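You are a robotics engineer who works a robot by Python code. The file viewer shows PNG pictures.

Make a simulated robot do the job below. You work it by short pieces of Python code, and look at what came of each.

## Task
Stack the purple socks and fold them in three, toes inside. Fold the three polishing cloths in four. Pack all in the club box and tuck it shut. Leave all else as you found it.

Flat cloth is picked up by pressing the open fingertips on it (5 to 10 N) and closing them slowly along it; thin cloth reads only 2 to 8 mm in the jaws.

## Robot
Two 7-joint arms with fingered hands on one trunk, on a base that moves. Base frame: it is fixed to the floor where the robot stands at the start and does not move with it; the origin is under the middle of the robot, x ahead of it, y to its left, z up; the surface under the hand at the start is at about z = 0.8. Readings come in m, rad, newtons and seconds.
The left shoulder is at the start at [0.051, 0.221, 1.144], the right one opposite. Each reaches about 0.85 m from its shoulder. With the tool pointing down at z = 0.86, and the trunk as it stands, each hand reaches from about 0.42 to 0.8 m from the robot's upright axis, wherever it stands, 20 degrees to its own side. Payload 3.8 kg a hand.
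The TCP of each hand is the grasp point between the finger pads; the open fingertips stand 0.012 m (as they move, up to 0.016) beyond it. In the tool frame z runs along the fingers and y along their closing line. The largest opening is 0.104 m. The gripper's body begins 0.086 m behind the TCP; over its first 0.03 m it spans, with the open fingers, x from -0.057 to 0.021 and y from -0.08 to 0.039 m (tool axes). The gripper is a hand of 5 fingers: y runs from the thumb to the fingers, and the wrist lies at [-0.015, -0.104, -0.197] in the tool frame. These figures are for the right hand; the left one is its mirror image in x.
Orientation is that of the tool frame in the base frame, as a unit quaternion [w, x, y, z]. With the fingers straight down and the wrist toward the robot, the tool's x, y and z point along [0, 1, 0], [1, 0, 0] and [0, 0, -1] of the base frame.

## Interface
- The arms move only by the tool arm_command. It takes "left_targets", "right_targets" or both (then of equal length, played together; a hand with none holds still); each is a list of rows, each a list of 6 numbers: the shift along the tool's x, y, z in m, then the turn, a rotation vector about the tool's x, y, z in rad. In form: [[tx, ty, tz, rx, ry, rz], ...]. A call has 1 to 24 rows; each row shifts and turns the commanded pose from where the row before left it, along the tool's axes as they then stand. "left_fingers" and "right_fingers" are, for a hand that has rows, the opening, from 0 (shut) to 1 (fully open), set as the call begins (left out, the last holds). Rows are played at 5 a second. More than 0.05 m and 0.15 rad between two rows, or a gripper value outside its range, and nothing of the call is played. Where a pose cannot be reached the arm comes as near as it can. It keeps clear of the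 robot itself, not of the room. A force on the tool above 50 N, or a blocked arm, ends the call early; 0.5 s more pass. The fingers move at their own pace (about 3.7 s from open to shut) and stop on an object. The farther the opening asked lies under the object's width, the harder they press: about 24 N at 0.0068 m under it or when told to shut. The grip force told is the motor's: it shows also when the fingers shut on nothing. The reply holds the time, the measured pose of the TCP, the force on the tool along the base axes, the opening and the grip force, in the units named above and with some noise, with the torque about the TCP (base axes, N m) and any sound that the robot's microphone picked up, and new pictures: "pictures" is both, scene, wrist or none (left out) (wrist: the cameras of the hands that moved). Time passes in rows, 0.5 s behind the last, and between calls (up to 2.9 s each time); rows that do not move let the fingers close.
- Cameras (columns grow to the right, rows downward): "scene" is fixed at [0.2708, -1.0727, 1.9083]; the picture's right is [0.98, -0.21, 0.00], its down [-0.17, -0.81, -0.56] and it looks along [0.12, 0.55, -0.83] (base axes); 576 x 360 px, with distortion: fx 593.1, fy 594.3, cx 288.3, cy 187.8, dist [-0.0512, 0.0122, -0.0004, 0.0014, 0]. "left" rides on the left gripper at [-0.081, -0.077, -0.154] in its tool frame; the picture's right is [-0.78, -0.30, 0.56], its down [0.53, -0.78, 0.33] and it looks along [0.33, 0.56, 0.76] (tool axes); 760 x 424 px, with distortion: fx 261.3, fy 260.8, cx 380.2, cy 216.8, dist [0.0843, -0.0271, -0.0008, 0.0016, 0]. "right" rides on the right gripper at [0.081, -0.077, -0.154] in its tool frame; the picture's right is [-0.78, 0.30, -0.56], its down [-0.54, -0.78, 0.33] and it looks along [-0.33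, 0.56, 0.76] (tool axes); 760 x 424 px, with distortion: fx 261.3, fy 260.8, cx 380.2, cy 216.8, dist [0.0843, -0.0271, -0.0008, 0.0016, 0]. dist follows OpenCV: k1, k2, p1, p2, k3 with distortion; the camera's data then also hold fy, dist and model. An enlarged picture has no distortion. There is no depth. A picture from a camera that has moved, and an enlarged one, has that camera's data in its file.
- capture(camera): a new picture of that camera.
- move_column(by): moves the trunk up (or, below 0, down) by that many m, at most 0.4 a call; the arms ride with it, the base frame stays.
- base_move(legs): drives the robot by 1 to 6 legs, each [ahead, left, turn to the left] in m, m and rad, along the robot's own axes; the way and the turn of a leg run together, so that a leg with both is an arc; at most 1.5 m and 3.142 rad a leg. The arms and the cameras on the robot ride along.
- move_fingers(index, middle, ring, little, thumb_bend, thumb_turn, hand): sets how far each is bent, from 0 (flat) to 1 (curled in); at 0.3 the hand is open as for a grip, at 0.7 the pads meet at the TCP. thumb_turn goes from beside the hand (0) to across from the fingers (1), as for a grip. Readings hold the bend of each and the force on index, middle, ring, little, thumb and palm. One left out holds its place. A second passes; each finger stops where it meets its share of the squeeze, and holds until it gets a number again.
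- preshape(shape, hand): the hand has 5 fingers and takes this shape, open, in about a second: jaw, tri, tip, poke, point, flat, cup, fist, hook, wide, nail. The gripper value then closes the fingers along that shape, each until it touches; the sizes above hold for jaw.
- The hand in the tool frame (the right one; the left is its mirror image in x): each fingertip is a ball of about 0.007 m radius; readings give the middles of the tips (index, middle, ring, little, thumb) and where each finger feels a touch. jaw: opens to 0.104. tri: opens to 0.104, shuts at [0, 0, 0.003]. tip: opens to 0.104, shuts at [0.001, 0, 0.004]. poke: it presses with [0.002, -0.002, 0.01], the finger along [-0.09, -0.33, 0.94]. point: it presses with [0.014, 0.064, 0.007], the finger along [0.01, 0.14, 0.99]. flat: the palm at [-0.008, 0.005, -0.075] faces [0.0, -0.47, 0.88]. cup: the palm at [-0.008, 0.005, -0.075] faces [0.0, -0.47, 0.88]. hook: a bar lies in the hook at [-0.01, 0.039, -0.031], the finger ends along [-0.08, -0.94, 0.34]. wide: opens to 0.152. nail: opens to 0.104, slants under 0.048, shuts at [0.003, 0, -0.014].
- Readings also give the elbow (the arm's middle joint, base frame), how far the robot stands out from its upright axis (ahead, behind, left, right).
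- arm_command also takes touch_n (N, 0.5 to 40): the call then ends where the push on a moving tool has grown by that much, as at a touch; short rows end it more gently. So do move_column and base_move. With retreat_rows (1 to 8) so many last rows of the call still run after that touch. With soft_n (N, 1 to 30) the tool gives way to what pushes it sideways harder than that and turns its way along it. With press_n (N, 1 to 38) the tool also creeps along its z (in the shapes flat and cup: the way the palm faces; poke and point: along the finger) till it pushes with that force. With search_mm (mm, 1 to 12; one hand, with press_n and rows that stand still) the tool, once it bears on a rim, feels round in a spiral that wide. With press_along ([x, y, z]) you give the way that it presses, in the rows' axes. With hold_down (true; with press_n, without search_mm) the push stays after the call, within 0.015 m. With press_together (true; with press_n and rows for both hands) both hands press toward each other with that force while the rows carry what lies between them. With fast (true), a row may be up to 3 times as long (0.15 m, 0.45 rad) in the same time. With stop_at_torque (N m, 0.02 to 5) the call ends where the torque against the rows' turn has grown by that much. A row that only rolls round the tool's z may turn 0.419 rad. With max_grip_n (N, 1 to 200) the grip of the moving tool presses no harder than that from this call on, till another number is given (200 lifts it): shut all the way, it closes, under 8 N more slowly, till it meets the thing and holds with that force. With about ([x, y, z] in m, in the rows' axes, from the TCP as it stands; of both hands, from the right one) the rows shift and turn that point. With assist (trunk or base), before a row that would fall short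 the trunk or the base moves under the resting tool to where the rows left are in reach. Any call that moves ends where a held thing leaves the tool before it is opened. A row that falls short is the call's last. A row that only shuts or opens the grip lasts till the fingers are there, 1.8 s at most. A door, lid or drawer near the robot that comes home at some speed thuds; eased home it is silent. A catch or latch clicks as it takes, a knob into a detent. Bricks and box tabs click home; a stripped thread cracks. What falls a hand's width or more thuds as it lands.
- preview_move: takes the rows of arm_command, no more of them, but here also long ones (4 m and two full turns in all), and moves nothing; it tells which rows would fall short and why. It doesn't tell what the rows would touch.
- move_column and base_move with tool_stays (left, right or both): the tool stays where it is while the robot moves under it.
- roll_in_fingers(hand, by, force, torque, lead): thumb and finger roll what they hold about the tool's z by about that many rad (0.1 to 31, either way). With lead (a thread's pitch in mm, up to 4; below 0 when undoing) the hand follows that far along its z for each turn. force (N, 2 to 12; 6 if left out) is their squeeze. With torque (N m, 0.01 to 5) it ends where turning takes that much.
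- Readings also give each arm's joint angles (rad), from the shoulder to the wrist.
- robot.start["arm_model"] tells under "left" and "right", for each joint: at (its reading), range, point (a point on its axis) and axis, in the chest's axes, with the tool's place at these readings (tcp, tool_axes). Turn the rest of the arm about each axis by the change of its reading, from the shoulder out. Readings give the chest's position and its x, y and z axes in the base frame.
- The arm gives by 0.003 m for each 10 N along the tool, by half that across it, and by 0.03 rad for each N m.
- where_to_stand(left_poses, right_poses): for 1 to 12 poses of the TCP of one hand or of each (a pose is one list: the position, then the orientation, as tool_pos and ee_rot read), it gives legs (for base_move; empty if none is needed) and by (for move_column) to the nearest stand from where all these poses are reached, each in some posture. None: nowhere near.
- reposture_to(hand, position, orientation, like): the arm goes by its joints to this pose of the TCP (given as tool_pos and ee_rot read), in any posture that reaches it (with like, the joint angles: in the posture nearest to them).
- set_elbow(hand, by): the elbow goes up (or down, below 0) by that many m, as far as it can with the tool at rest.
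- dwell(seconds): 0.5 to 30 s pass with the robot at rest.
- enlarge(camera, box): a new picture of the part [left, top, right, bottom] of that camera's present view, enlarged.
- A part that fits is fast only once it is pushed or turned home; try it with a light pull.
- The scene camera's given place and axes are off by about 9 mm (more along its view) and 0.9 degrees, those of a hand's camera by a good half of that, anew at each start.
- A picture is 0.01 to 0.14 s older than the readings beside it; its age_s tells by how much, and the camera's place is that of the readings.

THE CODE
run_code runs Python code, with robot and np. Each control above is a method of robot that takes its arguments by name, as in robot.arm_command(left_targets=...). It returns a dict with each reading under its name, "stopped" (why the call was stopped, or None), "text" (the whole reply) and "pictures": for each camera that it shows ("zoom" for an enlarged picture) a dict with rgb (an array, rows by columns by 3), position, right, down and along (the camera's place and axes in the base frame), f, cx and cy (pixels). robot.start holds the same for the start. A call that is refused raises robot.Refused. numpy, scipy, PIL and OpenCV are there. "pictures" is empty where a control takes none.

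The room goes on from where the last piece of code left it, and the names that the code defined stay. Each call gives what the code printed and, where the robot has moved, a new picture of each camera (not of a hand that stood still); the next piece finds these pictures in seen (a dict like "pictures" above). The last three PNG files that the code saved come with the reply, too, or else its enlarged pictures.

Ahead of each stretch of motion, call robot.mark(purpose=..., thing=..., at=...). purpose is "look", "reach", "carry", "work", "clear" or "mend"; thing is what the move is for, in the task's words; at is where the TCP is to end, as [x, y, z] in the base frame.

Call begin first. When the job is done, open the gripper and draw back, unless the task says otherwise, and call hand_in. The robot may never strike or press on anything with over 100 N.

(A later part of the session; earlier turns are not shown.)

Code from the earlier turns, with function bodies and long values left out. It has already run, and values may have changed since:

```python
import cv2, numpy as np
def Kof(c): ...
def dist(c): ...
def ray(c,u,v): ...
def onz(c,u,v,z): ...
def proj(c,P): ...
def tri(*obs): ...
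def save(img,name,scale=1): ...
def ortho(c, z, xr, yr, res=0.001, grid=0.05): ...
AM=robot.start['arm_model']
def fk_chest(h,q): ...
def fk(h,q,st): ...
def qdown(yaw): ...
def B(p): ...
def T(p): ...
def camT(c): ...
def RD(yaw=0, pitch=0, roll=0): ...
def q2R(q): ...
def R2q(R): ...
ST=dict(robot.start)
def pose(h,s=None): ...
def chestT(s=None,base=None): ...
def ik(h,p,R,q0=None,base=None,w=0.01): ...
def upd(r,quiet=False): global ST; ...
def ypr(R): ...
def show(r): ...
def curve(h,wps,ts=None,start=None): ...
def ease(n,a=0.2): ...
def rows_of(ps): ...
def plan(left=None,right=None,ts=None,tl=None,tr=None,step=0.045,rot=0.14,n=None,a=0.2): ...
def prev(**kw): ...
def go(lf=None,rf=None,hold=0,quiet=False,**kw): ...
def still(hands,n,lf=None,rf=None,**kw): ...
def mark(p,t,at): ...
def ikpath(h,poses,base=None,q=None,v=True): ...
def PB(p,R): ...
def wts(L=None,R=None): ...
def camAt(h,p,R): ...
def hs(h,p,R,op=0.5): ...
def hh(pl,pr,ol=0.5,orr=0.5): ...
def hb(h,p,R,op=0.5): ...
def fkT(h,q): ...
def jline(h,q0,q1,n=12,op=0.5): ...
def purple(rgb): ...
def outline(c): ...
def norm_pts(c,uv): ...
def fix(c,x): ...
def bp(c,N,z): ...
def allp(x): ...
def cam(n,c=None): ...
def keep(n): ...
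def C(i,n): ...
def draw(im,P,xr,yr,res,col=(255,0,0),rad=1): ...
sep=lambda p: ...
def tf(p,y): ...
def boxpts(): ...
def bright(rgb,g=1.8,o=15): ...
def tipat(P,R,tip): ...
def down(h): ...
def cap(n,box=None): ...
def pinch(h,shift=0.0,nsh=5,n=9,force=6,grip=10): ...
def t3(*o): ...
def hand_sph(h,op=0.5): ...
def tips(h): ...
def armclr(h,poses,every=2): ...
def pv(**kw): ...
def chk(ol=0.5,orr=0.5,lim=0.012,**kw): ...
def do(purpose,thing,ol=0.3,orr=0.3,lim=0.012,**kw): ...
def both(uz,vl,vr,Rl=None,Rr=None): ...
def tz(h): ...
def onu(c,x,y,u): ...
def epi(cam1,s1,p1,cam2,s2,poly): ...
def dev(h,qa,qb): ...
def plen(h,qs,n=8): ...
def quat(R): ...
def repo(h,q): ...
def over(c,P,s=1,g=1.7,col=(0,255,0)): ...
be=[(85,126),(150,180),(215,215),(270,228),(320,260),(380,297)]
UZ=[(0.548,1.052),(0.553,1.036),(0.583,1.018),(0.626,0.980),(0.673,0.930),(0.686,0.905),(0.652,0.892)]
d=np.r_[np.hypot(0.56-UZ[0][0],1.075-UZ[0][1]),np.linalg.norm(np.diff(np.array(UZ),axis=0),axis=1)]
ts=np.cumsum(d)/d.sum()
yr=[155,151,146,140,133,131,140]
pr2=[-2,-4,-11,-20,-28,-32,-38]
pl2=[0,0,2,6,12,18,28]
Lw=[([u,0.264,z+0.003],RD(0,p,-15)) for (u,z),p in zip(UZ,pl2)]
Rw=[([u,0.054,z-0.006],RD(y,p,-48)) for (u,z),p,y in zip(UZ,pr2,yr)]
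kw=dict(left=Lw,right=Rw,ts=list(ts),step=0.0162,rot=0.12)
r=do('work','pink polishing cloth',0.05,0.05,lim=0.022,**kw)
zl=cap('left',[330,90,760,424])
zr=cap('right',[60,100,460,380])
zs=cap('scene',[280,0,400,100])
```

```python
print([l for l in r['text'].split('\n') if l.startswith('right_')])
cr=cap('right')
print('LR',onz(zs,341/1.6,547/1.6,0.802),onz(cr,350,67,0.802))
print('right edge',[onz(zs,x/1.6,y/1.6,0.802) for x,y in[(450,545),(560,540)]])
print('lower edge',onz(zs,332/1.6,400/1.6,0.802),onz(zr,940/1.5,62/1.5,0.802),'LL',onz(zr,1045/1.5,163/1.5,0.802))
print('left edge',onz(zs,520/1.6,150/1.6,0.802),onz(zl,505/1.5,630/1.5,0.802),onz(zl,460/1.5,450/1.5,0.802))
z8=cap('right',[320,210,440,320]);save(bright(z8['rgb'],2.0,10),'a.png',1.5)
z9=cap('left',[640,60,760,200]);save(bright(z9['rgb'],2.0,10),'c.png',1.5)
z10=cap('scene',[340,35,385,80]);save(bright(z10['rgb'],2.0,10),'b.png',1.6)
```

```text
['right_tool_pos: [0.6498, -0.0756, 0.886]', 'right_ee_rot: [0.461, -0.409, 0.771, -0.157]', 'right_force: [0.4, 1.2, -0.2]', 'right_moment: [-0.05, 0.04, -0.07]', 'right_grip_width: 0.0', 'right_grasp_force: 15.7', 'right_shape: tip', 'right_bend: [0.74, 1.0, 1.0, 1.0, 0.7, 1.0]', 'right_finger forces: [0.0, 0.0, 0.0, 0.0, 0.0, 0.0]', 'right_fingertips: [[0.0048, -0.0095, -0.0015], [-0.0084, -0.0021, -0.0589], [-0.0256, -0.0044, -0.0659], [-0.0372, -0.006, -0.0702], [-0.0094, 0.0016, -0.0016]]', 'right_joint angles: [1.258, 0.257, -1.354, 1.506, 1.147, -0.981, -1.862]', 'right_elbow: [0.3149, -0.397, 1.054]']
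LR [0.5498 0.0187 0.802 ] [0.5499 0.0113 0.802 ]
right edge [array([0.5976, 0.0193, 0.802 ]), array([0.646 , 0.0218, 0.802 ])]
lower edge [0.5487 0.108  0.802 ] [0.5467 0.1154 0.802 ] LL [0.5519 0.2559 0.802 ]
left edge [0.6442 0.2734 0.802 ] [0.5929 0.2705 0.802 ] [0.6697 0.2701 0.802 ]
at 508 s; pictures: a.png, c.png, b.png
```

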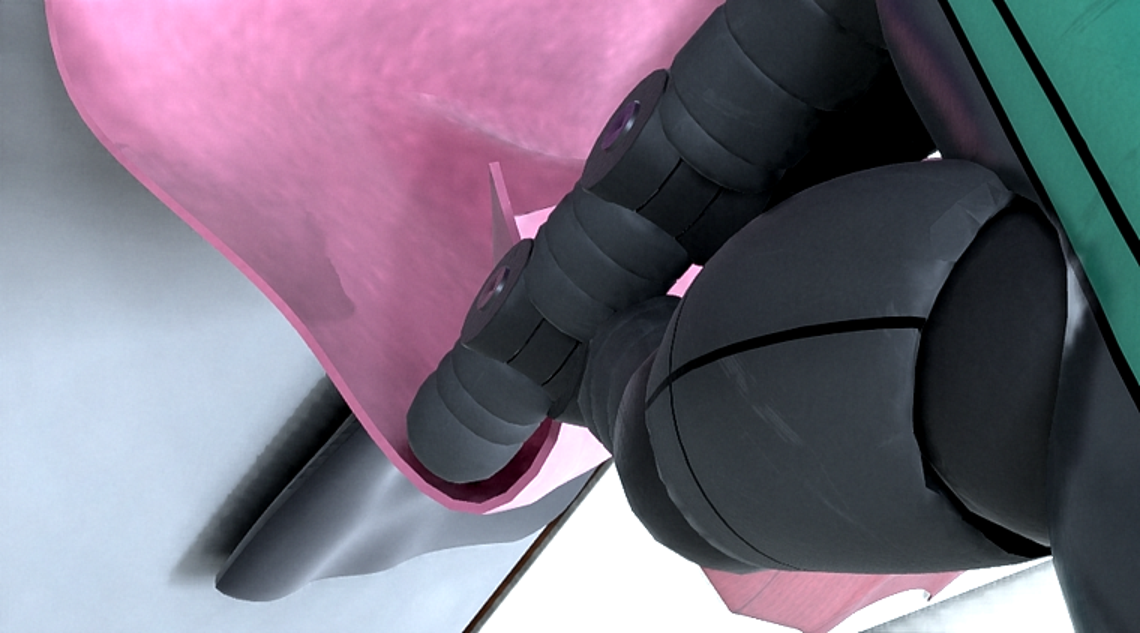

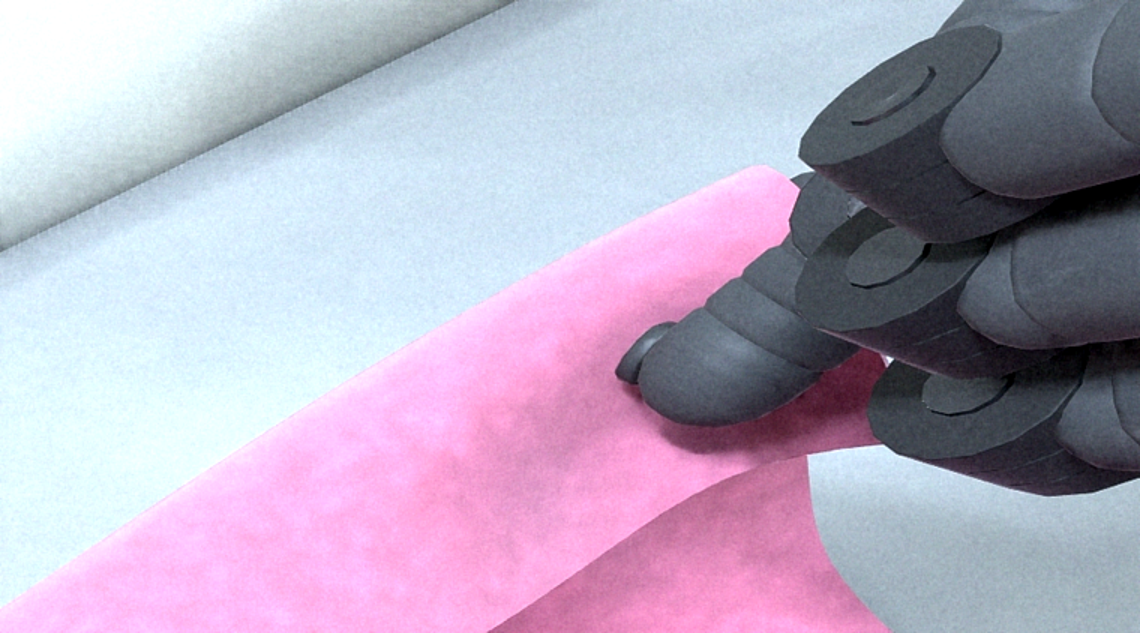

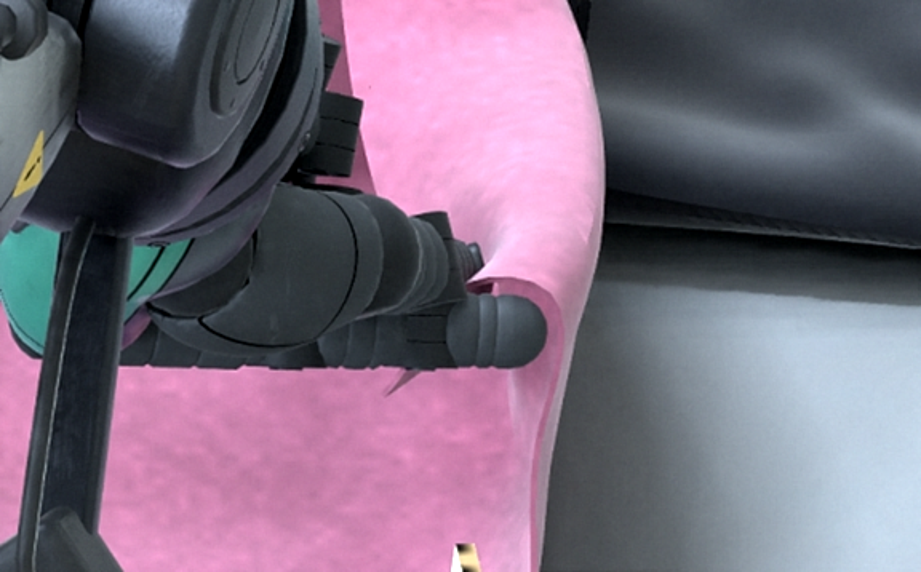

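```python
Lw=[([0.612,0.259,0.868],RD(0,37,-15)),([0.583,0.255,0.842],RD(0,42,-15)),([0.571,0.254,0.827],RD(0,43,-15))]
Rw=[([0.617,0.047,0.864],RD(146,-43,-48)),([0.590,0.042,0.842],RD(150,-46,-48)),([0.579,0.041,0.829],RD(152,-47,-48))]
ikpath('right',Rw);ikpath('left',Lw)
kw=dict(left=Lw,right=Rw,ts=[0.45,0.8,1],step=0.014,rot=0.12)
r=do('work','pink polishing cloth',0.05,0.05,lim=0.02,**kw)
print(ST['left_joint angles'],ST['right_joint angles'])
zl=cap('left',[330,90,760,424]);save(bright(zl['rgb'],1.8,10),'c.png',1.5)
zr=cap('right',[200,150,480,380]);save(bright(zr['rgb'],2.0,10),'a.png',1.5)
zs=cap('scene',[300,10,390,105]);save(bright(zs['rgb'],1.7,10),'b.png',1.8)
```

```text
right [0.617 0.047 0.864] [146. -43. -48.] err 0.0000 0.000 [ 1.22  0.34 -1.42  1.65  1.07 -0.96 -1.9 ] elb [ 0.38 -0.35  1.04] wr [ 0.52 -0.05  1.04]
right [0.59  0.042 0.842] [150. -46. -48.] err 0.0000 0.000 [ 1.18  0.39 -1.47  1.74  0.99 -0.92 -1.91] elb [ 0.36 -0.36  1.04] wr [ 0.5  -0.06  1.02]
right [0.579 0.041 0.829] [152. -47. -48.] err 0.0000 0.000 [ 1.16  0.41 -1.49  1.76  0.96 -0.9  -1.94] elb [ 0.36 -0.37  1.03] wr [ 0.49 -0.06  1.  ]
left [0.612 0.259 0.868] [  0.  37. -15.] err 0.0000 0.000 [-0.38  0.58  0.29  2.1   0.82 -0.37  0.04] elb [0.09 0.36 0.94] wr [0.42 0.32 0.95]
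left [0.583 0.255 0.842] [  0.  42. -15.] err 0.0000 0.000 [-0.53  0.61  0.25  2.09  0.83 -0.08  0.  ] elb [0.06 0.37 0.96] wr [0.38 0.32 0.91]
left [0.571 0.254 0.827] [ -0.  43. -15.] err 0.0000 0.000 [-0.58  0.63  0.22  2.06  0.82  0.02  0.  ] elb [0.05 0.37 0.97] wr [0.37 0.32 0.89]
hand-hand 0.142 | box L 0.394 R 0.072 | min z L 0.810 R 0.812 | arm {'left': (0.486, array([-0.58,  0.63,  0.22,  2.06,  0.83,  0.02, -0.01])), 'right': (0.065, array([ 1.16,  0.41, -1.49,  1.76,  0.96, -0.9 , -1.94]))}
11 rows: every row is in reach
t 510.5 stopped: None
  left [0.5714 0.2546 0.827 ] [ -0.2  43.  -14.9] F [ 0.1 -0.7 -0.3] w 0.0 g 16.1 ff [0.0, 0.1, 0.0, 0.0, 0.0, 0.0]
  right [0.5787 0.0405 0.8289] [152.1 -46.8 -47.9] F [ 0.   0.9 -0.4] w 0.0 g 16.0 ff [0.1, 0.0, 0.1, 0.0, 0.1, 0.0]
  > left joints allow a turn about the tool's z of: [4.712, -0.349]
  > right joints allow a turn about the tool's z of: [2.269, -2.793]
[-0.579, 0.646, 0.213, 2.059, 0.911, 0.026, -0.079] [1.171, 0.412, -1.501, 1.761, 0.976, -0.895, -1.936]
at 511 s; pictures: scene, right, left, c.png, a.png, b.png
```

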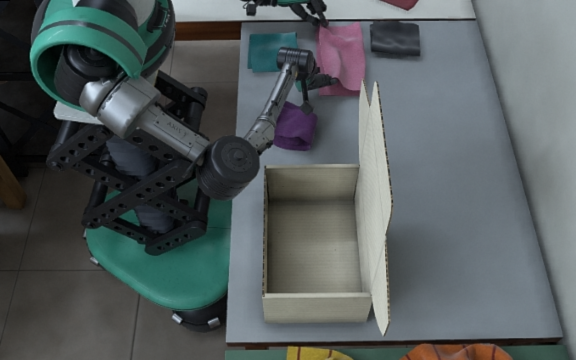

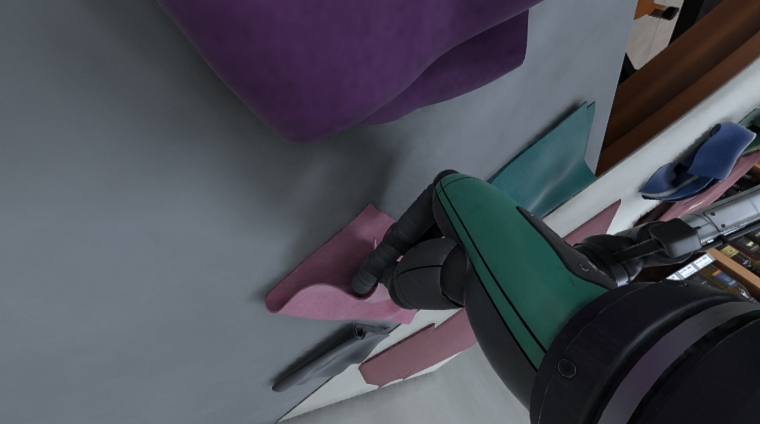

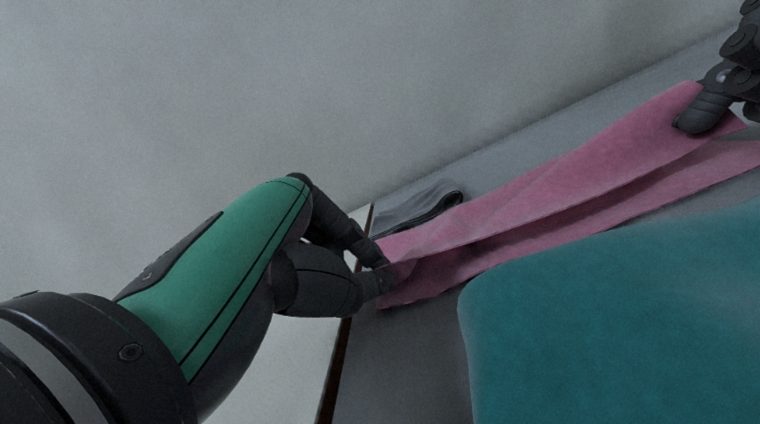

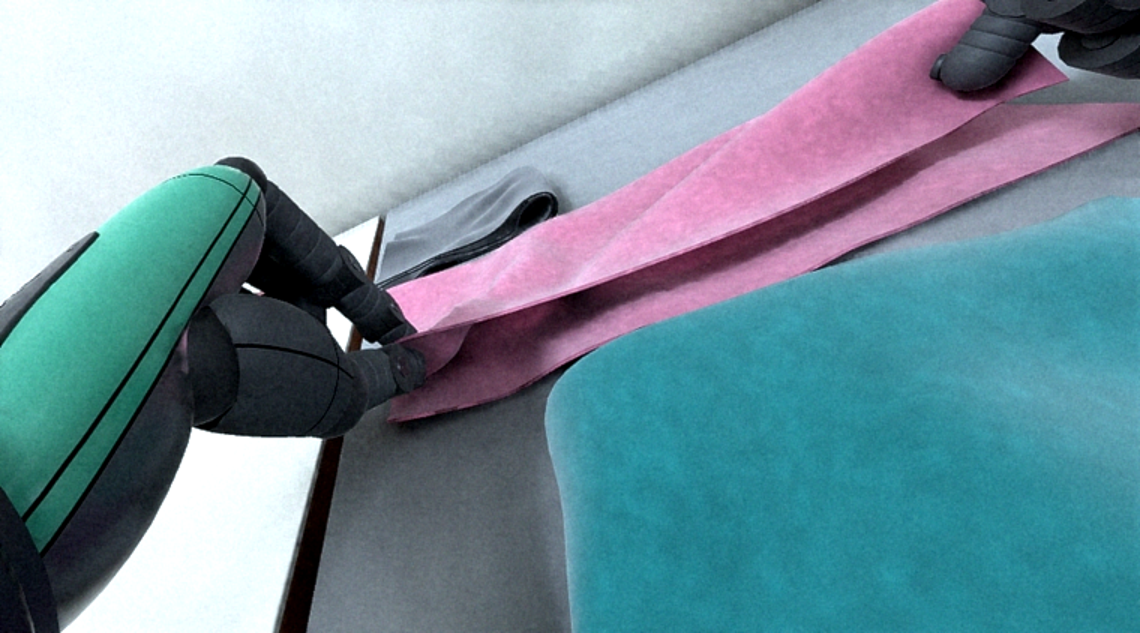

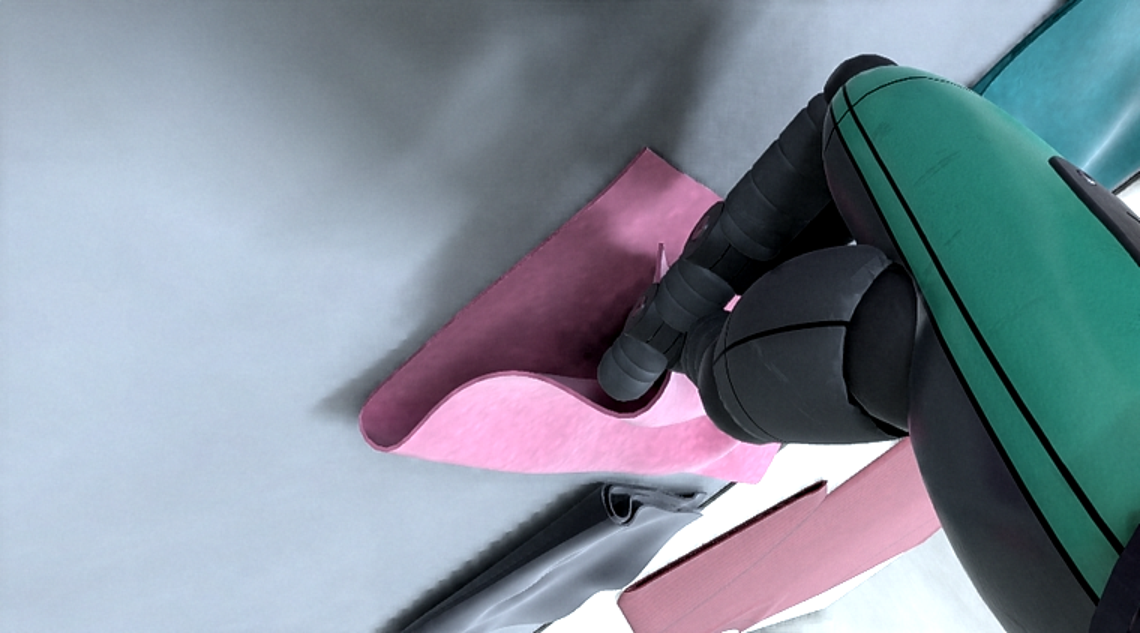

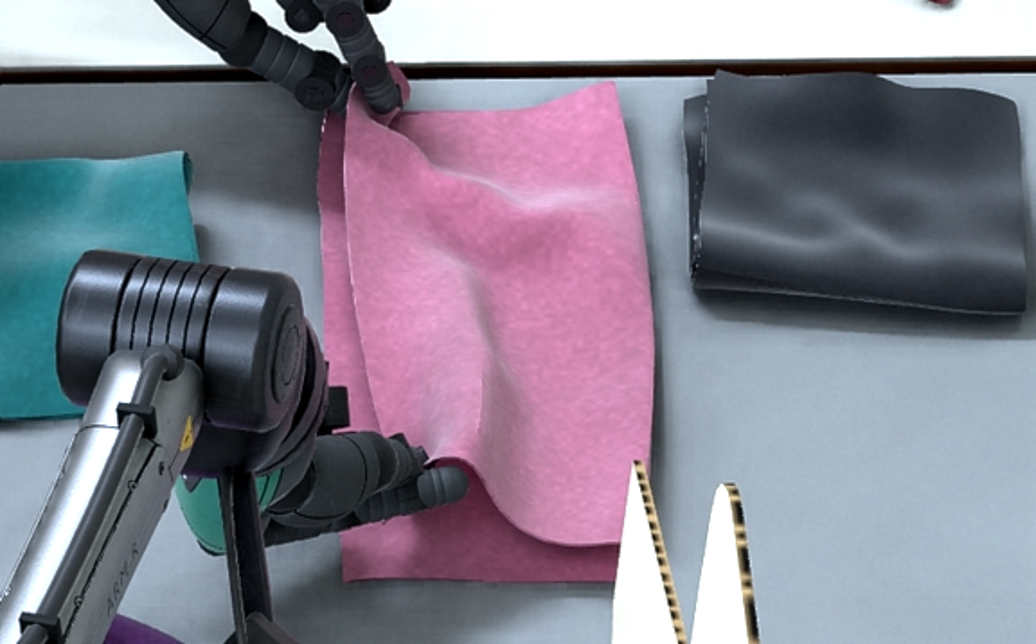

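```python
pl,Rl=pose('left');pr,Rr_=pose('right')
Lw=[(pl+[-0.002,0.001,0.004],Rl),(pl+[-0.022,0.010,0.012],Rl),(pl+[-0.04,0.02,0.05],RD(0,36,-15))]
Rw=[(pr+[-0.002,-0.002,0.004],Rr_),(pr+[-0.02,-0.022,0.016],Rr_),(pr+[-0.03,-0.035,0.055],RD(145,-42,-44))]
r=do('clear','pink polishing cloth',0.24,0.24,left=Lw,right=Rw,ts=[0.45,0.75,1],n=10,lf=0.24,rf=0.24)
zl=cap('left',[330,90,760,424]);save(bright(zl['rgb'],1.8,10),'c.png',1.5)
zr=cap('right',[200,150,480,380]);save(bright(zr['rgb'],2.0,10),'a.png',1.5)
zs=cap('scene',[300,10,390,105]);save(bright(zs['rgb'],1.7,10),'b.png',1.8)
```

```text
hand-hand 0.158 | box L 0.439 R 0.111 | min z L 0.804 R 0.805 | arm {'left': (0.527, array([-0.79,  0.61,  0.5 ,  2.29,  0.96, -0.22,  0.02])), 'right': (0.066, array([ 1.22,  0.52, -1.42,  1.99,  0.99, -1.08, -1.66]))}
10 rows: every row is in reach
t 513.6 stopped: None
  left [0.5308 0.2738 0.8775] [  0.1  35.7 -15.4] F [-0.  -0.4 -0.7] w 0.0256 g 0.1 ff [0.0, 0.0, 0.0, 0.1, 0.1, 0.0]
  right [0.5493 0.0061 0.8848] [145.  -42.2 -44.2] F [-0.   0.6 -0.1] w 0.0244 g 0.1 ff [0.0, 0.0, 0.1, 0.0, 0.0, 0.0]
  > left joints allow a turn about the tool's z of: [0.175, -0.524]
  > right joints allow a turn about the tool's z of: [2.269, -3.142]
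at 514 s; pictures: scene, right, left, c.png, a.png, b.png
```

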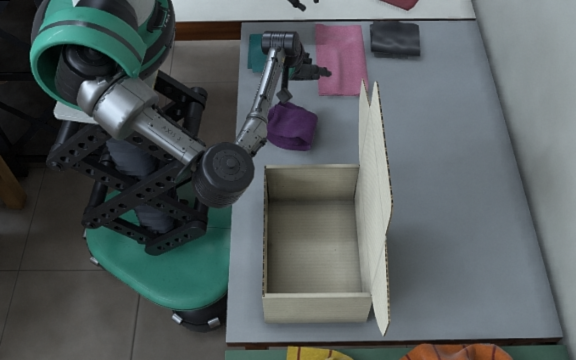

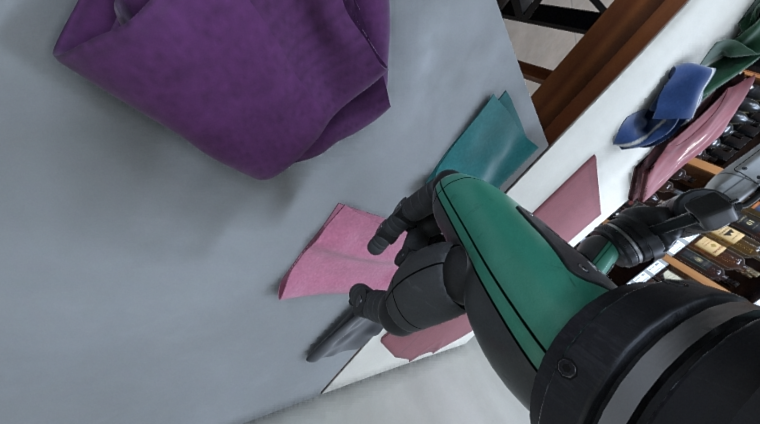

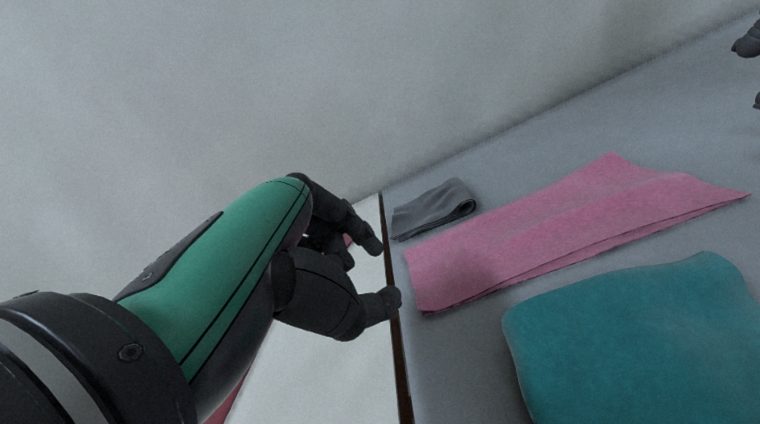

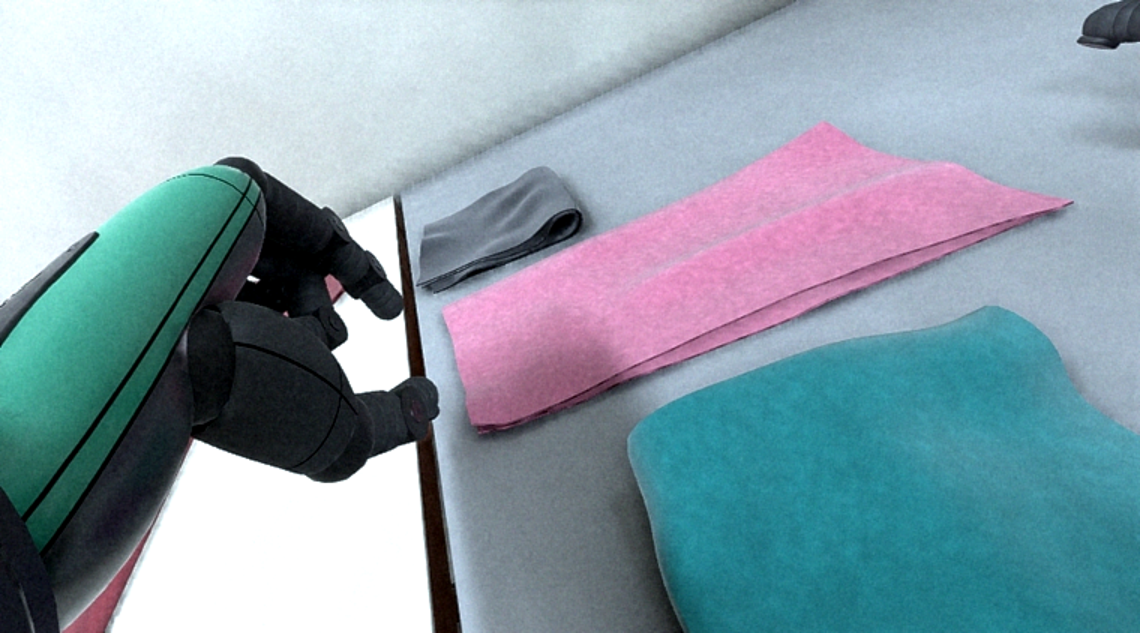

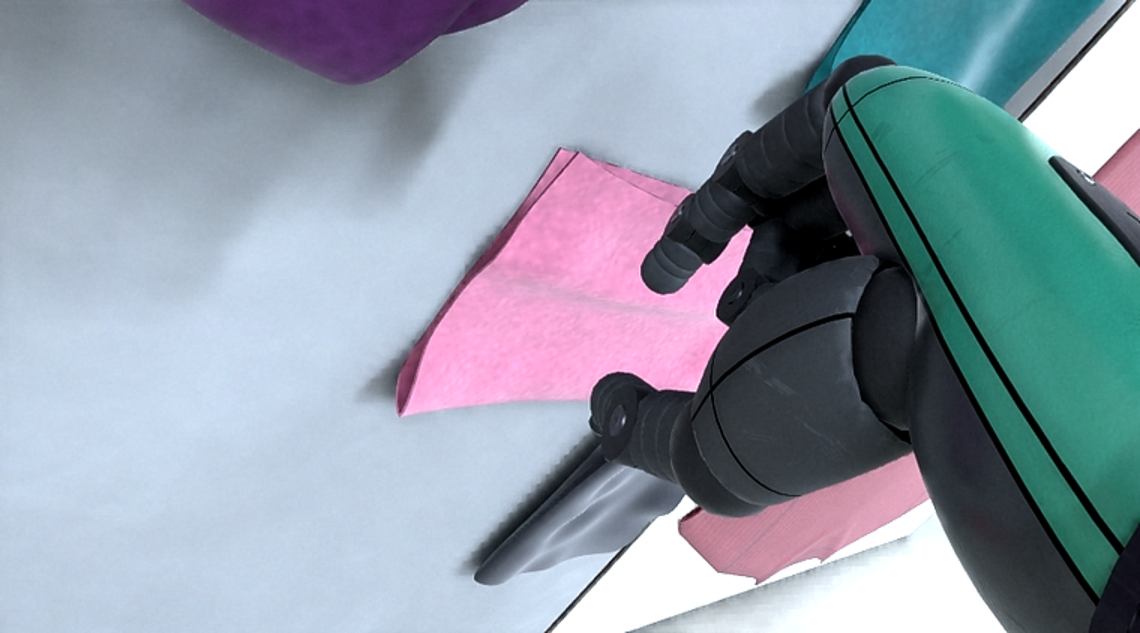

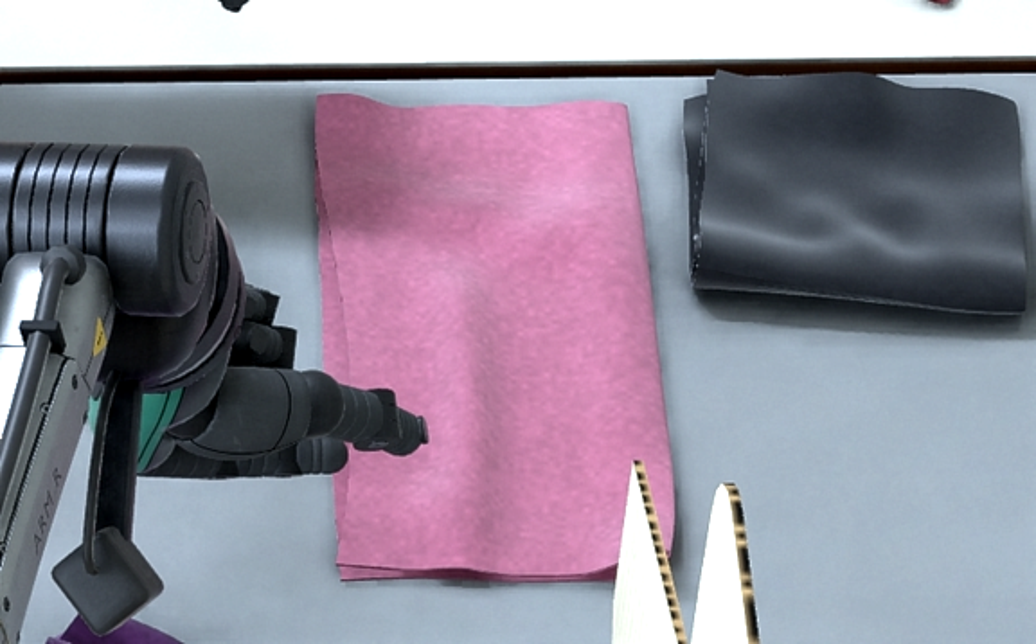

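```python
for p in [(315,95),(470,104),(625,103),(340,578),(500,579),(615,578),(672,520),(655,330),(325,330)]: print(p,onz(zs,p[0]/1.8,p[1]/1.8,0.804))
for p in [(478,432),(1072,202),(445,308),(825,122)]: print(p,onz(zl,p[0]/1.5,p[1]/1.5,0.806))
Lw=[([0.56,0.25,0.91],RD(-25,25,-12)),([0.605,0.17,0.875],RD(-68,6,-3)),([0.612,0.153,0.835],RD(-86,0,0))]
ikpath('left',Lw+[([0.612,0.153,0.817],RD(-86,0,0)),([0.612,0.153,0.88],RD(-86,15,0)),([0.612,0.16,0.945],RD(-86,45,0)),([0.612,0.145,0.914],RD(-86,42,0)),([0.612,0.07,0.879],RD(-86,22,0)),([0.612,0.025,0.828],RD(-86,0,0))])
Rw=[([0.51,-0.03,0.93],RD(122,-25,-30)),([0.47,-0.05,0.97],RD(88,0,-10))]
ikpath('right',Rw)
```

```text
(315, 95) [0.5472 0.281  0.804 ]
(470, 104) [0.6098 0.2749 0.804 ]
(625, 103) [0.6725 0.2747 0.804 ]
(340, 578) [0.5487 0.0179 0.804 ]
(500, 579) [0.6077 0.0168 0.804 ]
(615, 578) [0.6501 0.0168 0.804 ]
(672, 520) [0.6734 0.0456 0.804 ]
(655, 330) [0.6747 0.1453 0.804 ]
(325, 330) [0.5471 0.1468 0.804 ]
(478, 432) [0.5479 0.2645 0.806 ]
(1072, 202) [0.54   0.0248 0.806 ]
(445, 308) [0.6623 0.264  0.806 ]
(825, 122) [0.6789 0.0018 0.806 ]
left [0.56 0.25 0.91] [-25.  25. -12.] err 0.0000 0.000 [-0.54  0.91  0.55  2.14  1.58 -0.68 -0.42] elb [0.1  0.43 1.02] wr [0.43 0.37 1.04]
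left [0.605 0.17  0.875] [-68.   6.  -3.] err 0.0000 0.000 [ 0.44  0.79 -0.18  1.73  1.44 -1.39 -0.8 ] elb [0.27 0.38 0.98] wr [0.58 0.29 1.06]
left [0.612 0.153 0.835] [-86.  -0.   0.] err 0.0000 0.000 [ 0.6   0.7  -0.36  1.56  1.38 -1.51 -1.09] elb [0.31 0.35 0.98] wr [0.62 0.26 1.03]
left [0.612 0.153 0.817] [-86.  -0.   0.] err 0.0000 0.000 [ 0.58  0.69 -0.37  1.53  1.37 -1.48 -1.13] elb [0.31 0.35 0.97] wr [0.62 0.26 1.01]
left [0.612 0.153 0.88 ] [-86.  15.   0.] err 0.0000 0.000 [ 0.54  0.7  -0.19  1.54  1.6  -1.53 -1.18] elb [0.3  0.36 0.97] wr [0.62 0.31 1.04]
left [0.612 0.16  0.945] [-86.  45.   0.] err 0.0000 0.000 [ 0.48  0.58  0.08  1.4   1.96 -1.61 -1.32] elb [0.29 0.33 0.95] wr [0.61 0.37 1.01]
left [0.612 0.145 0.914] [-86.  42.  -0.] err 0.0000 0.000 [ 0.46  0.56  0.03  1.4   1.9  -1.58 -1.36] elb [0.29 0.33 0.95] wr [0.61 0.36 0.99]
left [0.612 0.07  0.879] [-86.  22.   0.] err 0.0000 0.000 [ 0.53  0.53 -0.21  1.58  1.54 -1.45 -1.13] elb [0.3  0.31 0.95] wr [0.62 0.24 1.02]
left [0.612 0.025 0.828] [-86.  -0.   0.] err 0.0000 0.000 [ 0.67  0.44 -0.49  1.57  1.15 -1.47 -0.91] elb [0.34 0.28 0.95] wr [0.62 0.13 1.03]
right [ 0.51 -0.03  0.93] [122. -25. -30.] err 0.0000 0.000 [ 1.25  0.53 -1.26  2.09  1.15 -1.34 -1.03] elb [ 0.36 -0.4   1.06] wr [ 0.45 -0.09  1.14]
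right [ 0.47 -0.05  0.97] [ 88.  -0. -10.] err 0.0000 0.000 [ 1.13  0.68 -1.03  2.19  1.34 -1.28 -0.33] elb [ 0.33 -0.44  1.05] wr [ 0.45 -0.15  1.17]
at 514 s; pictures: none, as the robot has not moved
```

```python
Lw=[([0.56,0.25,0.905],RD(-25,25,-12)),([0.605,0.17,0.865],RD(-70,5,-3)),([0.612,0.151,0.835],RD(-87,0,0)),([0.612,0.151,0.818],RD(-88,0,0))]
Rw=[([0.525,-0.02,0.915],RD(128,-30,-34)),([0.485,-0.06,0.955],RD(88,-6,-10)),([0.47,-0.08,0.96],RD(70,0,-2)),([0.468,-0.083,0.96],RD(66,0,0))]
r=do('reach','pink polishing cloth',0.44,0.24,left=Lw,right=Rw,ts=[0.28,0.66,0.86,1],lf=0.44,step=0.03,rot=0.135)
print(ST['left_joint angles'],ST['right_joint angles'],tips('left'))
zs=cap('scene',[300,10,390,105]);save(bright(zs['rgb'],1.7,10),'b.png',1.5)
```

```text
hand-hand 0.193 | box L 0.299 R 0.118 | min z L 0.806 R 0.862 | arm {'left': (0.392, array([ 0.67,  0.79, -0.54,  1.52,  1.49, -1.4 , -1.14])), 'right': (0.101, array([ 1.03,  0.77, -0.94,  2.25,  1.26, -1.3 ,  0.04]))}
28 rows: every row is in reach
t 520.1 stopped: None
  left [0.6129 0.1518 0.8172] [-87.9  -0.1  -0. ] F [ 0.4 -0.6 -0.3] w 0.0448 g 0.0 ff [0.0, 0.0, 0.0, 0.0, 0.0, 0.0]
  right [ 0.468  -0.0829  0.9597] [66.   0.  -0.1] F [ 0.2  0.7 -0.1] w 0.0244 g 0.1 ff [0.1, 0.0, 0.0, 0.1, 0.0, 0.0]
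  > left joints allow a turn about the tool's z of: [0.175, -0.873]
  > right joints allow a turn about the tool's z of: [2.618, -3.316]
[-1.166, 2.279, 0.681, 1.517, 2.693, -0.723, -1.569] [1.019, 0.77, -0.934, 2.253, 1.25, -1.307, 0.035] [[0.6133 0.1217 0.8125]
 [0.6115 0.1835 0.8138]]
at 520 s; pictures: scene, right, left, b.png
```

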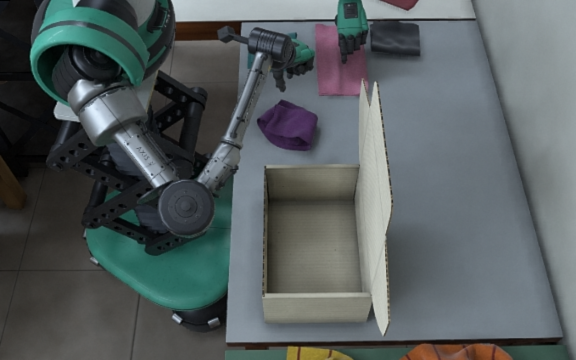

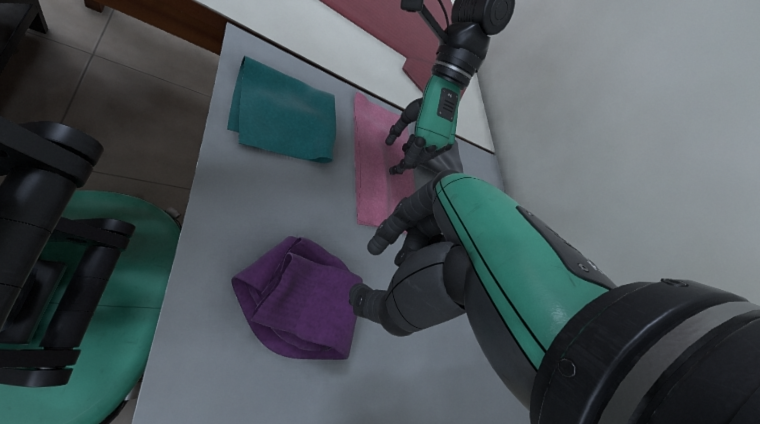

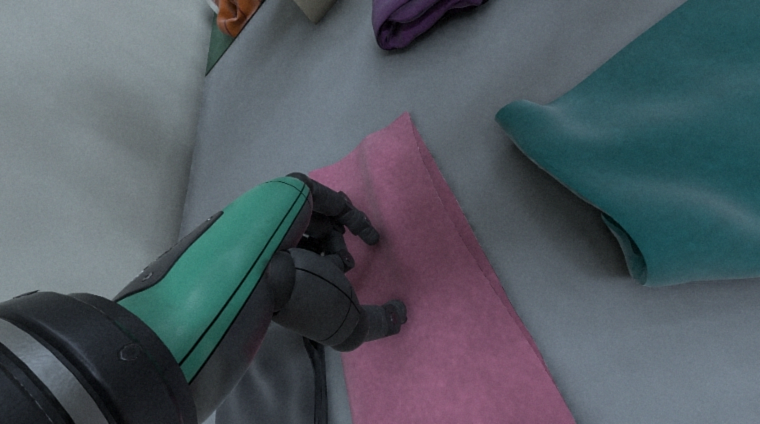

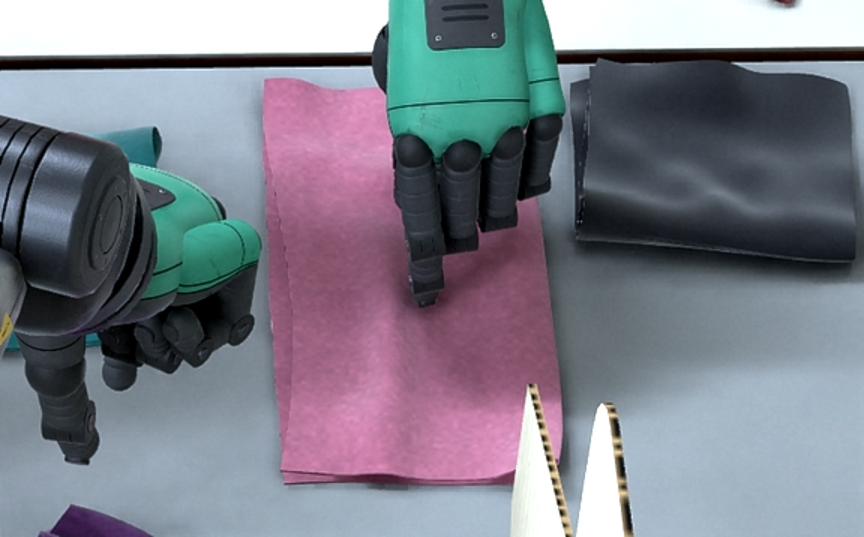

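```python
print(T(ST['left_elbow']),np.array(AM['left']['range']).round(2).tolist())
Lw=[([0.612,0.153,0.88],RD(-88,15,0)),([0.612,0.16,0.945],RD(-86,45,0)),([0.612,0.145,0.914],RD(-86,42,0)),([0.612,0.07,0.879],RD(-86,22,0)),([0.612,0.025,0.828],RD(-86,0,0))]
pv(left=Lw)
ikpath('left',Lw)
```

```text
[0.3827 0.3739 1.2049] [[-1.15, 2.97], [-0.4, 2.57], [-2.57, 2.57], [0.03, 2.51], [-2.86, 2.86], [-2.01, 2.01], [-3.0, 3.0]]
19 rows: left hand would fall short: row 5, 6, 7, 8, 9, 10, 16, 17, 18 (row 5: joint 1, 5 at its end (1 is at the shoulder); short by 0.008 m and 0.07 rad; another posture of the arm reaches the last pose; with assist the robot looks for a place from which the rows are in reach)
left [0.612 0.153 0.88 ] [-88.  15.  -0.] err 0.0026 0.020 [-1.13  2.1   0.78  1.55  2.84 -0.87 -1.71] elb [0.35 0.41 1.2 ] wr [0.62 0.3  1.05]
left [0.612 0.16  0.945] [-86.  45.   0.] err 0.0280 0.307 [-1.13  1.79  0.97  1.73  2.84 -0.9  -1.66] elb [0.27 0.45 1.18] wr [0.57 0.35 1.09]
left [0.612 0.145 0.914] [-86.  42.  -0.] err 0.0305 0.303 [-1.13  1.84  0.91  1.75  2.84 -0.82 -1.69] elb [0.29 0.45 1.18] wr [0.57 0.33 1.07]
left [0.612 0.07  0.879] [-86.  22.   0.] err 0.0140 0.119 [-1.13  2.17  0.81  1.71  2.84 -0.61 -1.59] elb [0.36 0.4  1.21] wr [0.6  0.23 1.05]
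left [0.612 0.025 0.828] [-86.  -0.   0.] err 0.0039 0.014 [-1.13  2.55  0.68  1.6   2.75 -0.49 -1.34] elb [0.42 0.31 1.23] wr [0.61 0.13 1.03]
at 520 s; pictures: scene
```

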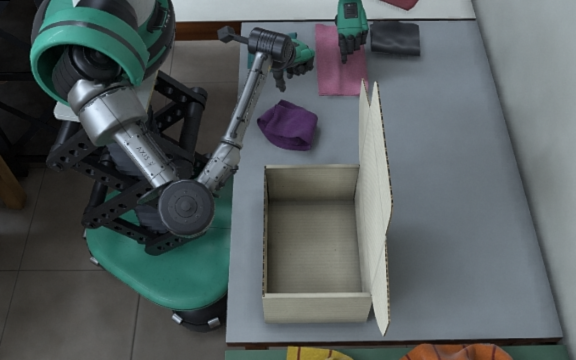

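```python
for yw,ph in ((-45,(0.62,0.10)),(-25,(0.63,0.07)),(0,(0.63,0.06))):
    e=np.array([np.cos(np.radians(yw)),np.sin(np.radians(yw))]);ph=np.array(ph)
    Lw=[([0.612,0.151,0.87],RD(-84,6,0)),([0.612,0.14,0.945],RD(-68,25,0)),([*ph,0.945],RD(yw,45,0)),([*(ph+0.016*e),0.914],RD(yw,42,0)),([*(ph+0.091*e),0.879],RD(yw,22,0)),([*(ph+0.136*e),0.828],RD(yw,0,0))]
    print(yw);pv(left=Lw);ikpath('left',Lw)
```

```text
-45
24 rows: left hand would fall short: row 10, 11, 12, 13, 14, 21, 22, 23 (row 10: joint 1, 5 at its end (1 is at the shoulder); short by 0.004 m and 0.07 rad; another posture of the arm reaches the last pose; with assist the robot looks for a place from which the rows are in reach)
left [0.612 0.151 0.87 ] [-84.   6.   0.] err 0.0000 0.000 [-1.05  2.16  0.69  1.6   2.72 -0.75 -1.52] elb [0.36 0.4  1.22] wr [0.61 0.28 1.06]
left [0.612 0.14  0.945] [-68.  25.  -0.] err 0.0000 0.000 [-0.98  1.85  0.76  1.83  2.84 -0.58 -1.5 ] elb [0.28 0.45 1.2 ] wr [0.56 0.31 1.08]
left [0.62  0.1   0.945] [-45.  45.  -0.] err 0.0001 0.001 [-1.06  1.8   0.64  2.09  1.54  0.38 -0.16] elb [0.27 0.45 1.18] wr [0.48 0.26 1.01]
left [0.6313 0.0887 0.914 ] [-45.  42.  -0.] err 0.0000 0.000 [-1.13  1.94  0.64  2.02  1.66  0.44 -0.23] elb [0.31 0.44 1.18] wr [0.49 0.25 0.99]
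left [0.6843 0.0357 0.879 ] [-45.  22.   0.] err 0.0000 0.000 [-1.    2.48  0.5   1.78  2.18  0.27 -0.25] elb [0.4  0.33 1.25] wr [0.57 0.17 1.02]
left [0.7162 0.0038 0.828 ] [-45.  -0.   0.] err 0.0407 0.087 [-1.13  2.55  0.73  1.6   1.52 -0.21  0.41] elb [0.42 0.31 1.23] wr [0.62 0.12 1.04]
-25
27 rows: left hand would fall short: row 10, 11, 12, 13, 14, 15, 18, 19, 20, 21, 22, 23, 24 (row 10: joint 1, 5 at its end (1 is at the shoulder); short by 0.005 m and 0.07 rad; another posture of the arm reaches the last pose; with assist the robot looks for a place from which the rows are in reach)
left [0.612 0.151 0.87 ] [-84.   6.   0.] err 0.0000 0.000 [-1.05  2.16  0.69  1.6   2.72 -0.75 -1.52] elb [0.36 0.4  1.22] wr [0.61 0.28 1.06]
left [0.612 0.14  0.945] [-68.  25.  -0.] err 0.0000 0.000 [-0.98  1.85  0.76  1.83  2.84 -0.58 -1.5 ] elb [0.28 0.45 1.2 ] wr [0.56 0.31 1.08]
left [0.63  0.07  0.945] [-25.  45.   0.] err 0.0000 0.000 [-1.13  2.03  0.66  2.25  2.51  0.86 -0.94] elb [0.33 0.42 1.19] wr [0.44 0.17 1.01]
left [0.6445 0.0632 0.914 ] [-25.  42.  -0.] err 0.0000 0.000 [-1.13  2.18  0.6   2.15  2.54  0.89 -0.84] elb [0.36 0.4  1.2 ] wr [0.46 0.17 0.99]
left [0.7125 0.0315 0.879 ] [-25.  22.  -0.] err 0.0057 0.081 [-1.04  2.55  0.53  1.79  2.84  0.5  -0.67] elb [0.41 0.31 1.25] wr [0.56 0.14 1.01]
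left [0.7533 0.0125 0.828 ] [-25.  -0.   0.] err 0.0512 0.285 [-1.13  2.55  0.61  1.54  2.84  0.06 -0.65] elb [0.42 0.31 1.23] wr [0.62 0.16 1.01]
0
32 rows: left hand would fall short: row 10, 14, 15, 16, 17, 18, 19, 20, 21, 22, 23, 24 (row 10: joint 1, 5 at its end (1 is at the shoulder); short by 0.006 m and 0.087 rad; another posture of the arm reaches the last pose; with assist the robot looks for a place from which the rows are in reach)
left [0.612 0.151 0.87 ] [-84.   6.   0.] err 0.0000 0.000 [-1.05  2.16  0.69  1.6   2.72 -0.75 -1.52] elb [0.36 0.4  1.22] wr [0.61 0.28 1.06]
left [0.612 0.14  0.945] [-68.  25.  -0.] err 0.0000 0.000 [-0.98  1.85  0.76  1.83  2.84 -0.58 -1.5 ] elb [0.28 0.45 1.2 ] wr [0.56 0.31 1.08]
left [0.63  0.06  0.945] [ 0. 45.  0.] err 0.0096 0.108 [-1.13  2.39  0.61  2.29  2.84  1.48 -0.86] elb [0.4  0.35 1.22] wr [0.41 0.11 1.  ]
left [0.646 0.06  0.914] [ 0. 42.  0.] err 0.0122 0.138 [-1.13  2.44  0.55  2.19  2.84  1.39 -0.76] elb [0.41 0.34 1.22] wr [0.43 0.11 0.98]
left [0.721 0.06  0.879] [ 0. 22.  0.] err 0.0203 0.319 [-1.06  2.55  0.45  1.84  2.84  0.78 -0.46] elb [0.42 0.32 1.24] wr [0.54 0.16 0.98]
left [0.766 0.06  0.828] [ 0. -0.  0.] err 0.0417 0.410 [-1.13  2.55  0.51  1.49  2.84  0.13 -0.31] elb [0.42 0.31 1.22] wr [0.63 0.19 1.  ]
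at 520 s; pictures: scene
```

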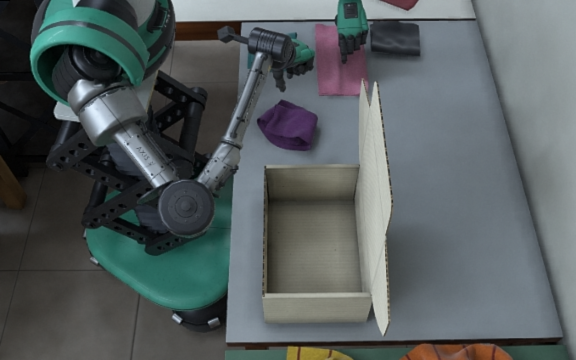

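```python
qa,_,_,_=ik('left',np.array([0.612,0.155,0.88]),RD(-85,0,0))
qb,e1,e2,pts=ik('left',np.array([0.612,0.151,0.865]),RD(-88,0,0),[0.75,0.8,-0.55,1.55,1.5,-1.45,-1.1]);print(qa.round(2),qb.round(2),e1,pts[3])
jline('left',qa,qb,11,0.44)
```

```text
[-0.96  2.23  0.61  1.62  2.65 -0.76 -1.42] [ 0.73  0.83 -0.52  1.58  1.54 -1.46 -1.06] 1.8189038519536852e-06 [0.3205 0.3749 1.0126]
[0.612 0.155 0.88 ] [-85.   0.  -0.] elb [0.36 0.39 1.24] box 0.294 hh 0.194
[0.618 0.234 0.903] [-79.7  -3.1   2.7] elb [0.32 0.42 1.24] box 0.365 hh 0.257
[0.61  0.298 0.916] [-74.6  -4.5   4.1] elb [0.28 0.44 1.24] box 0.425 hh 0.309
[0.594 0.343 0.917] [-70.5  -4.6   4.1] elb [0.25 0.46 1.22] box 0.471 hh 0.346
[0.577 0.368 0.906] [-67.7  -3.7   2.9] elb [0.23 0.47 1.19] box 0.498 hh 0.367
[0.565 0.37  0.887] [-66.6  -2.2   1. ] elb [0.21 0.47 1.15] box 0.505 hh 0.371
[0.561 0.352 0.867] [-67.5  -0.5  -1.1] elb [0.21 0.47 1.11] box 0.493 hh 0.358
[0.566 0.317 0.85 ] [-70.3   1.   -2.7] elb [0.23 0.45 1.07] box 0.463 hh 0.331
[0.578 0.269 0.843] [-74.9   2.   -3.2] elb [0.25 0.43 1.04] box 0.418 hh 0.291
[0.595 0.212 0.848] [-81.    1.9  -2.4] elb [0.28 0.41 1.02] box 0.359 hh 0.243
[0.612 0.151 0.865] [-88.  -0.  -0.] elb [0.32 0.37 1.01] box 0.292 hh 0.192
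at 520 s; pictures: none, as the robot has not moved
```

```python
r=do('mend','pink polishing cloth',0.44,0.24,left=[([0.612,0.158,0.895],RD(-85,0,0))],step=0.035,quiet=True)
qb,e1,e2,pts=ik('left',np.array([0.612,0.151,0.885]),RD(-88,0,0),[0.75,0.8,-0.55,1.55,1.5,-1.45,-1.1])
mark('mend','pink polishing cloth',[0.612,0.151,0.885])
r=repo('left',qb);print(ST['left_joint angles'])
if ST['left_joint angles'][0]>0:
    r=do('reach','pink polishing cloth',0.44,0.24,left=[([0.612,0.151,0.818],RD(-88,0,0))],step=0.022)
    print(ST['left_joint angles'],tips('left'))
    zs=cap('scene',[300,10,390,105]);save(bright(zs['rgb'],1.7,10),'b.png',1.5)
```

```text
hand-hand 0.203 | box L 0.294 R 0.119 | min z L 0.805 R 0.948 | arm {'left': (0.392, array([-0.87,  2.25,  0.53,  1.63,  2.73, -0.77, -1.46]))}
3 rows: every row is in reach
t 524.7 stopped: None
  left [0.6123 0.1508 0.885 ] [-87.9   0.1  -0.1] F [ 0.2 -1.  -0.2] w 0.0448 g 0.0 ff [0.0, 0.0, 0.0, 0.1, 0.0, 0.0]
  right [ 0.4681 -0.0829  0.9595] [66.   0.  -0.1] F [0.  0.9 0. ] w 0.0244 g 0.0 ff [0.1, 0.0, 0.0, 0.0, 0.1, 0.0]
[0.752, 0.829, -0.508, 1.602, 1.548, -1.492, -1.028]
hand-hand 0.197 | box L 0.290 R 0.119 | min z L 0.806 R 0.948 | arm {'left': (0.392, array([ 0.67,  0.79, -0.55,  1.52,  1.5 , -1.39, -1.14]))}
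4 rows: every row is in reach
t 526.0 stopped: None
  left [0.6119 0.1518 0.8174] [-88.    0.2  -0.2] F [ 0.4 -0.9 -0.1] w 0.0448 g 0.0 ff [0.1, 0.0, 0.0, 0.0, 0.1, 0.2]
  right [ 0.4683 -0.0832  0.9594] [66.   0.  -0.1] F [-0.1  0.8  0.1] w 0.0244 g 0.1 ff [0.0, 0.0, 0.1, 0.0, 0.1, 0.0]
  > left joints allow a turn about the tool's z of: [2.094, -2.618]
[0.667, 0.791, -0.538, 1.517, 1.503, -1.395, -1.143] [[0.6122 0.1216 0.8129]
 [0.6106 0.1835 0.8138]]
at 526 s; pictures: scene, b.png
```

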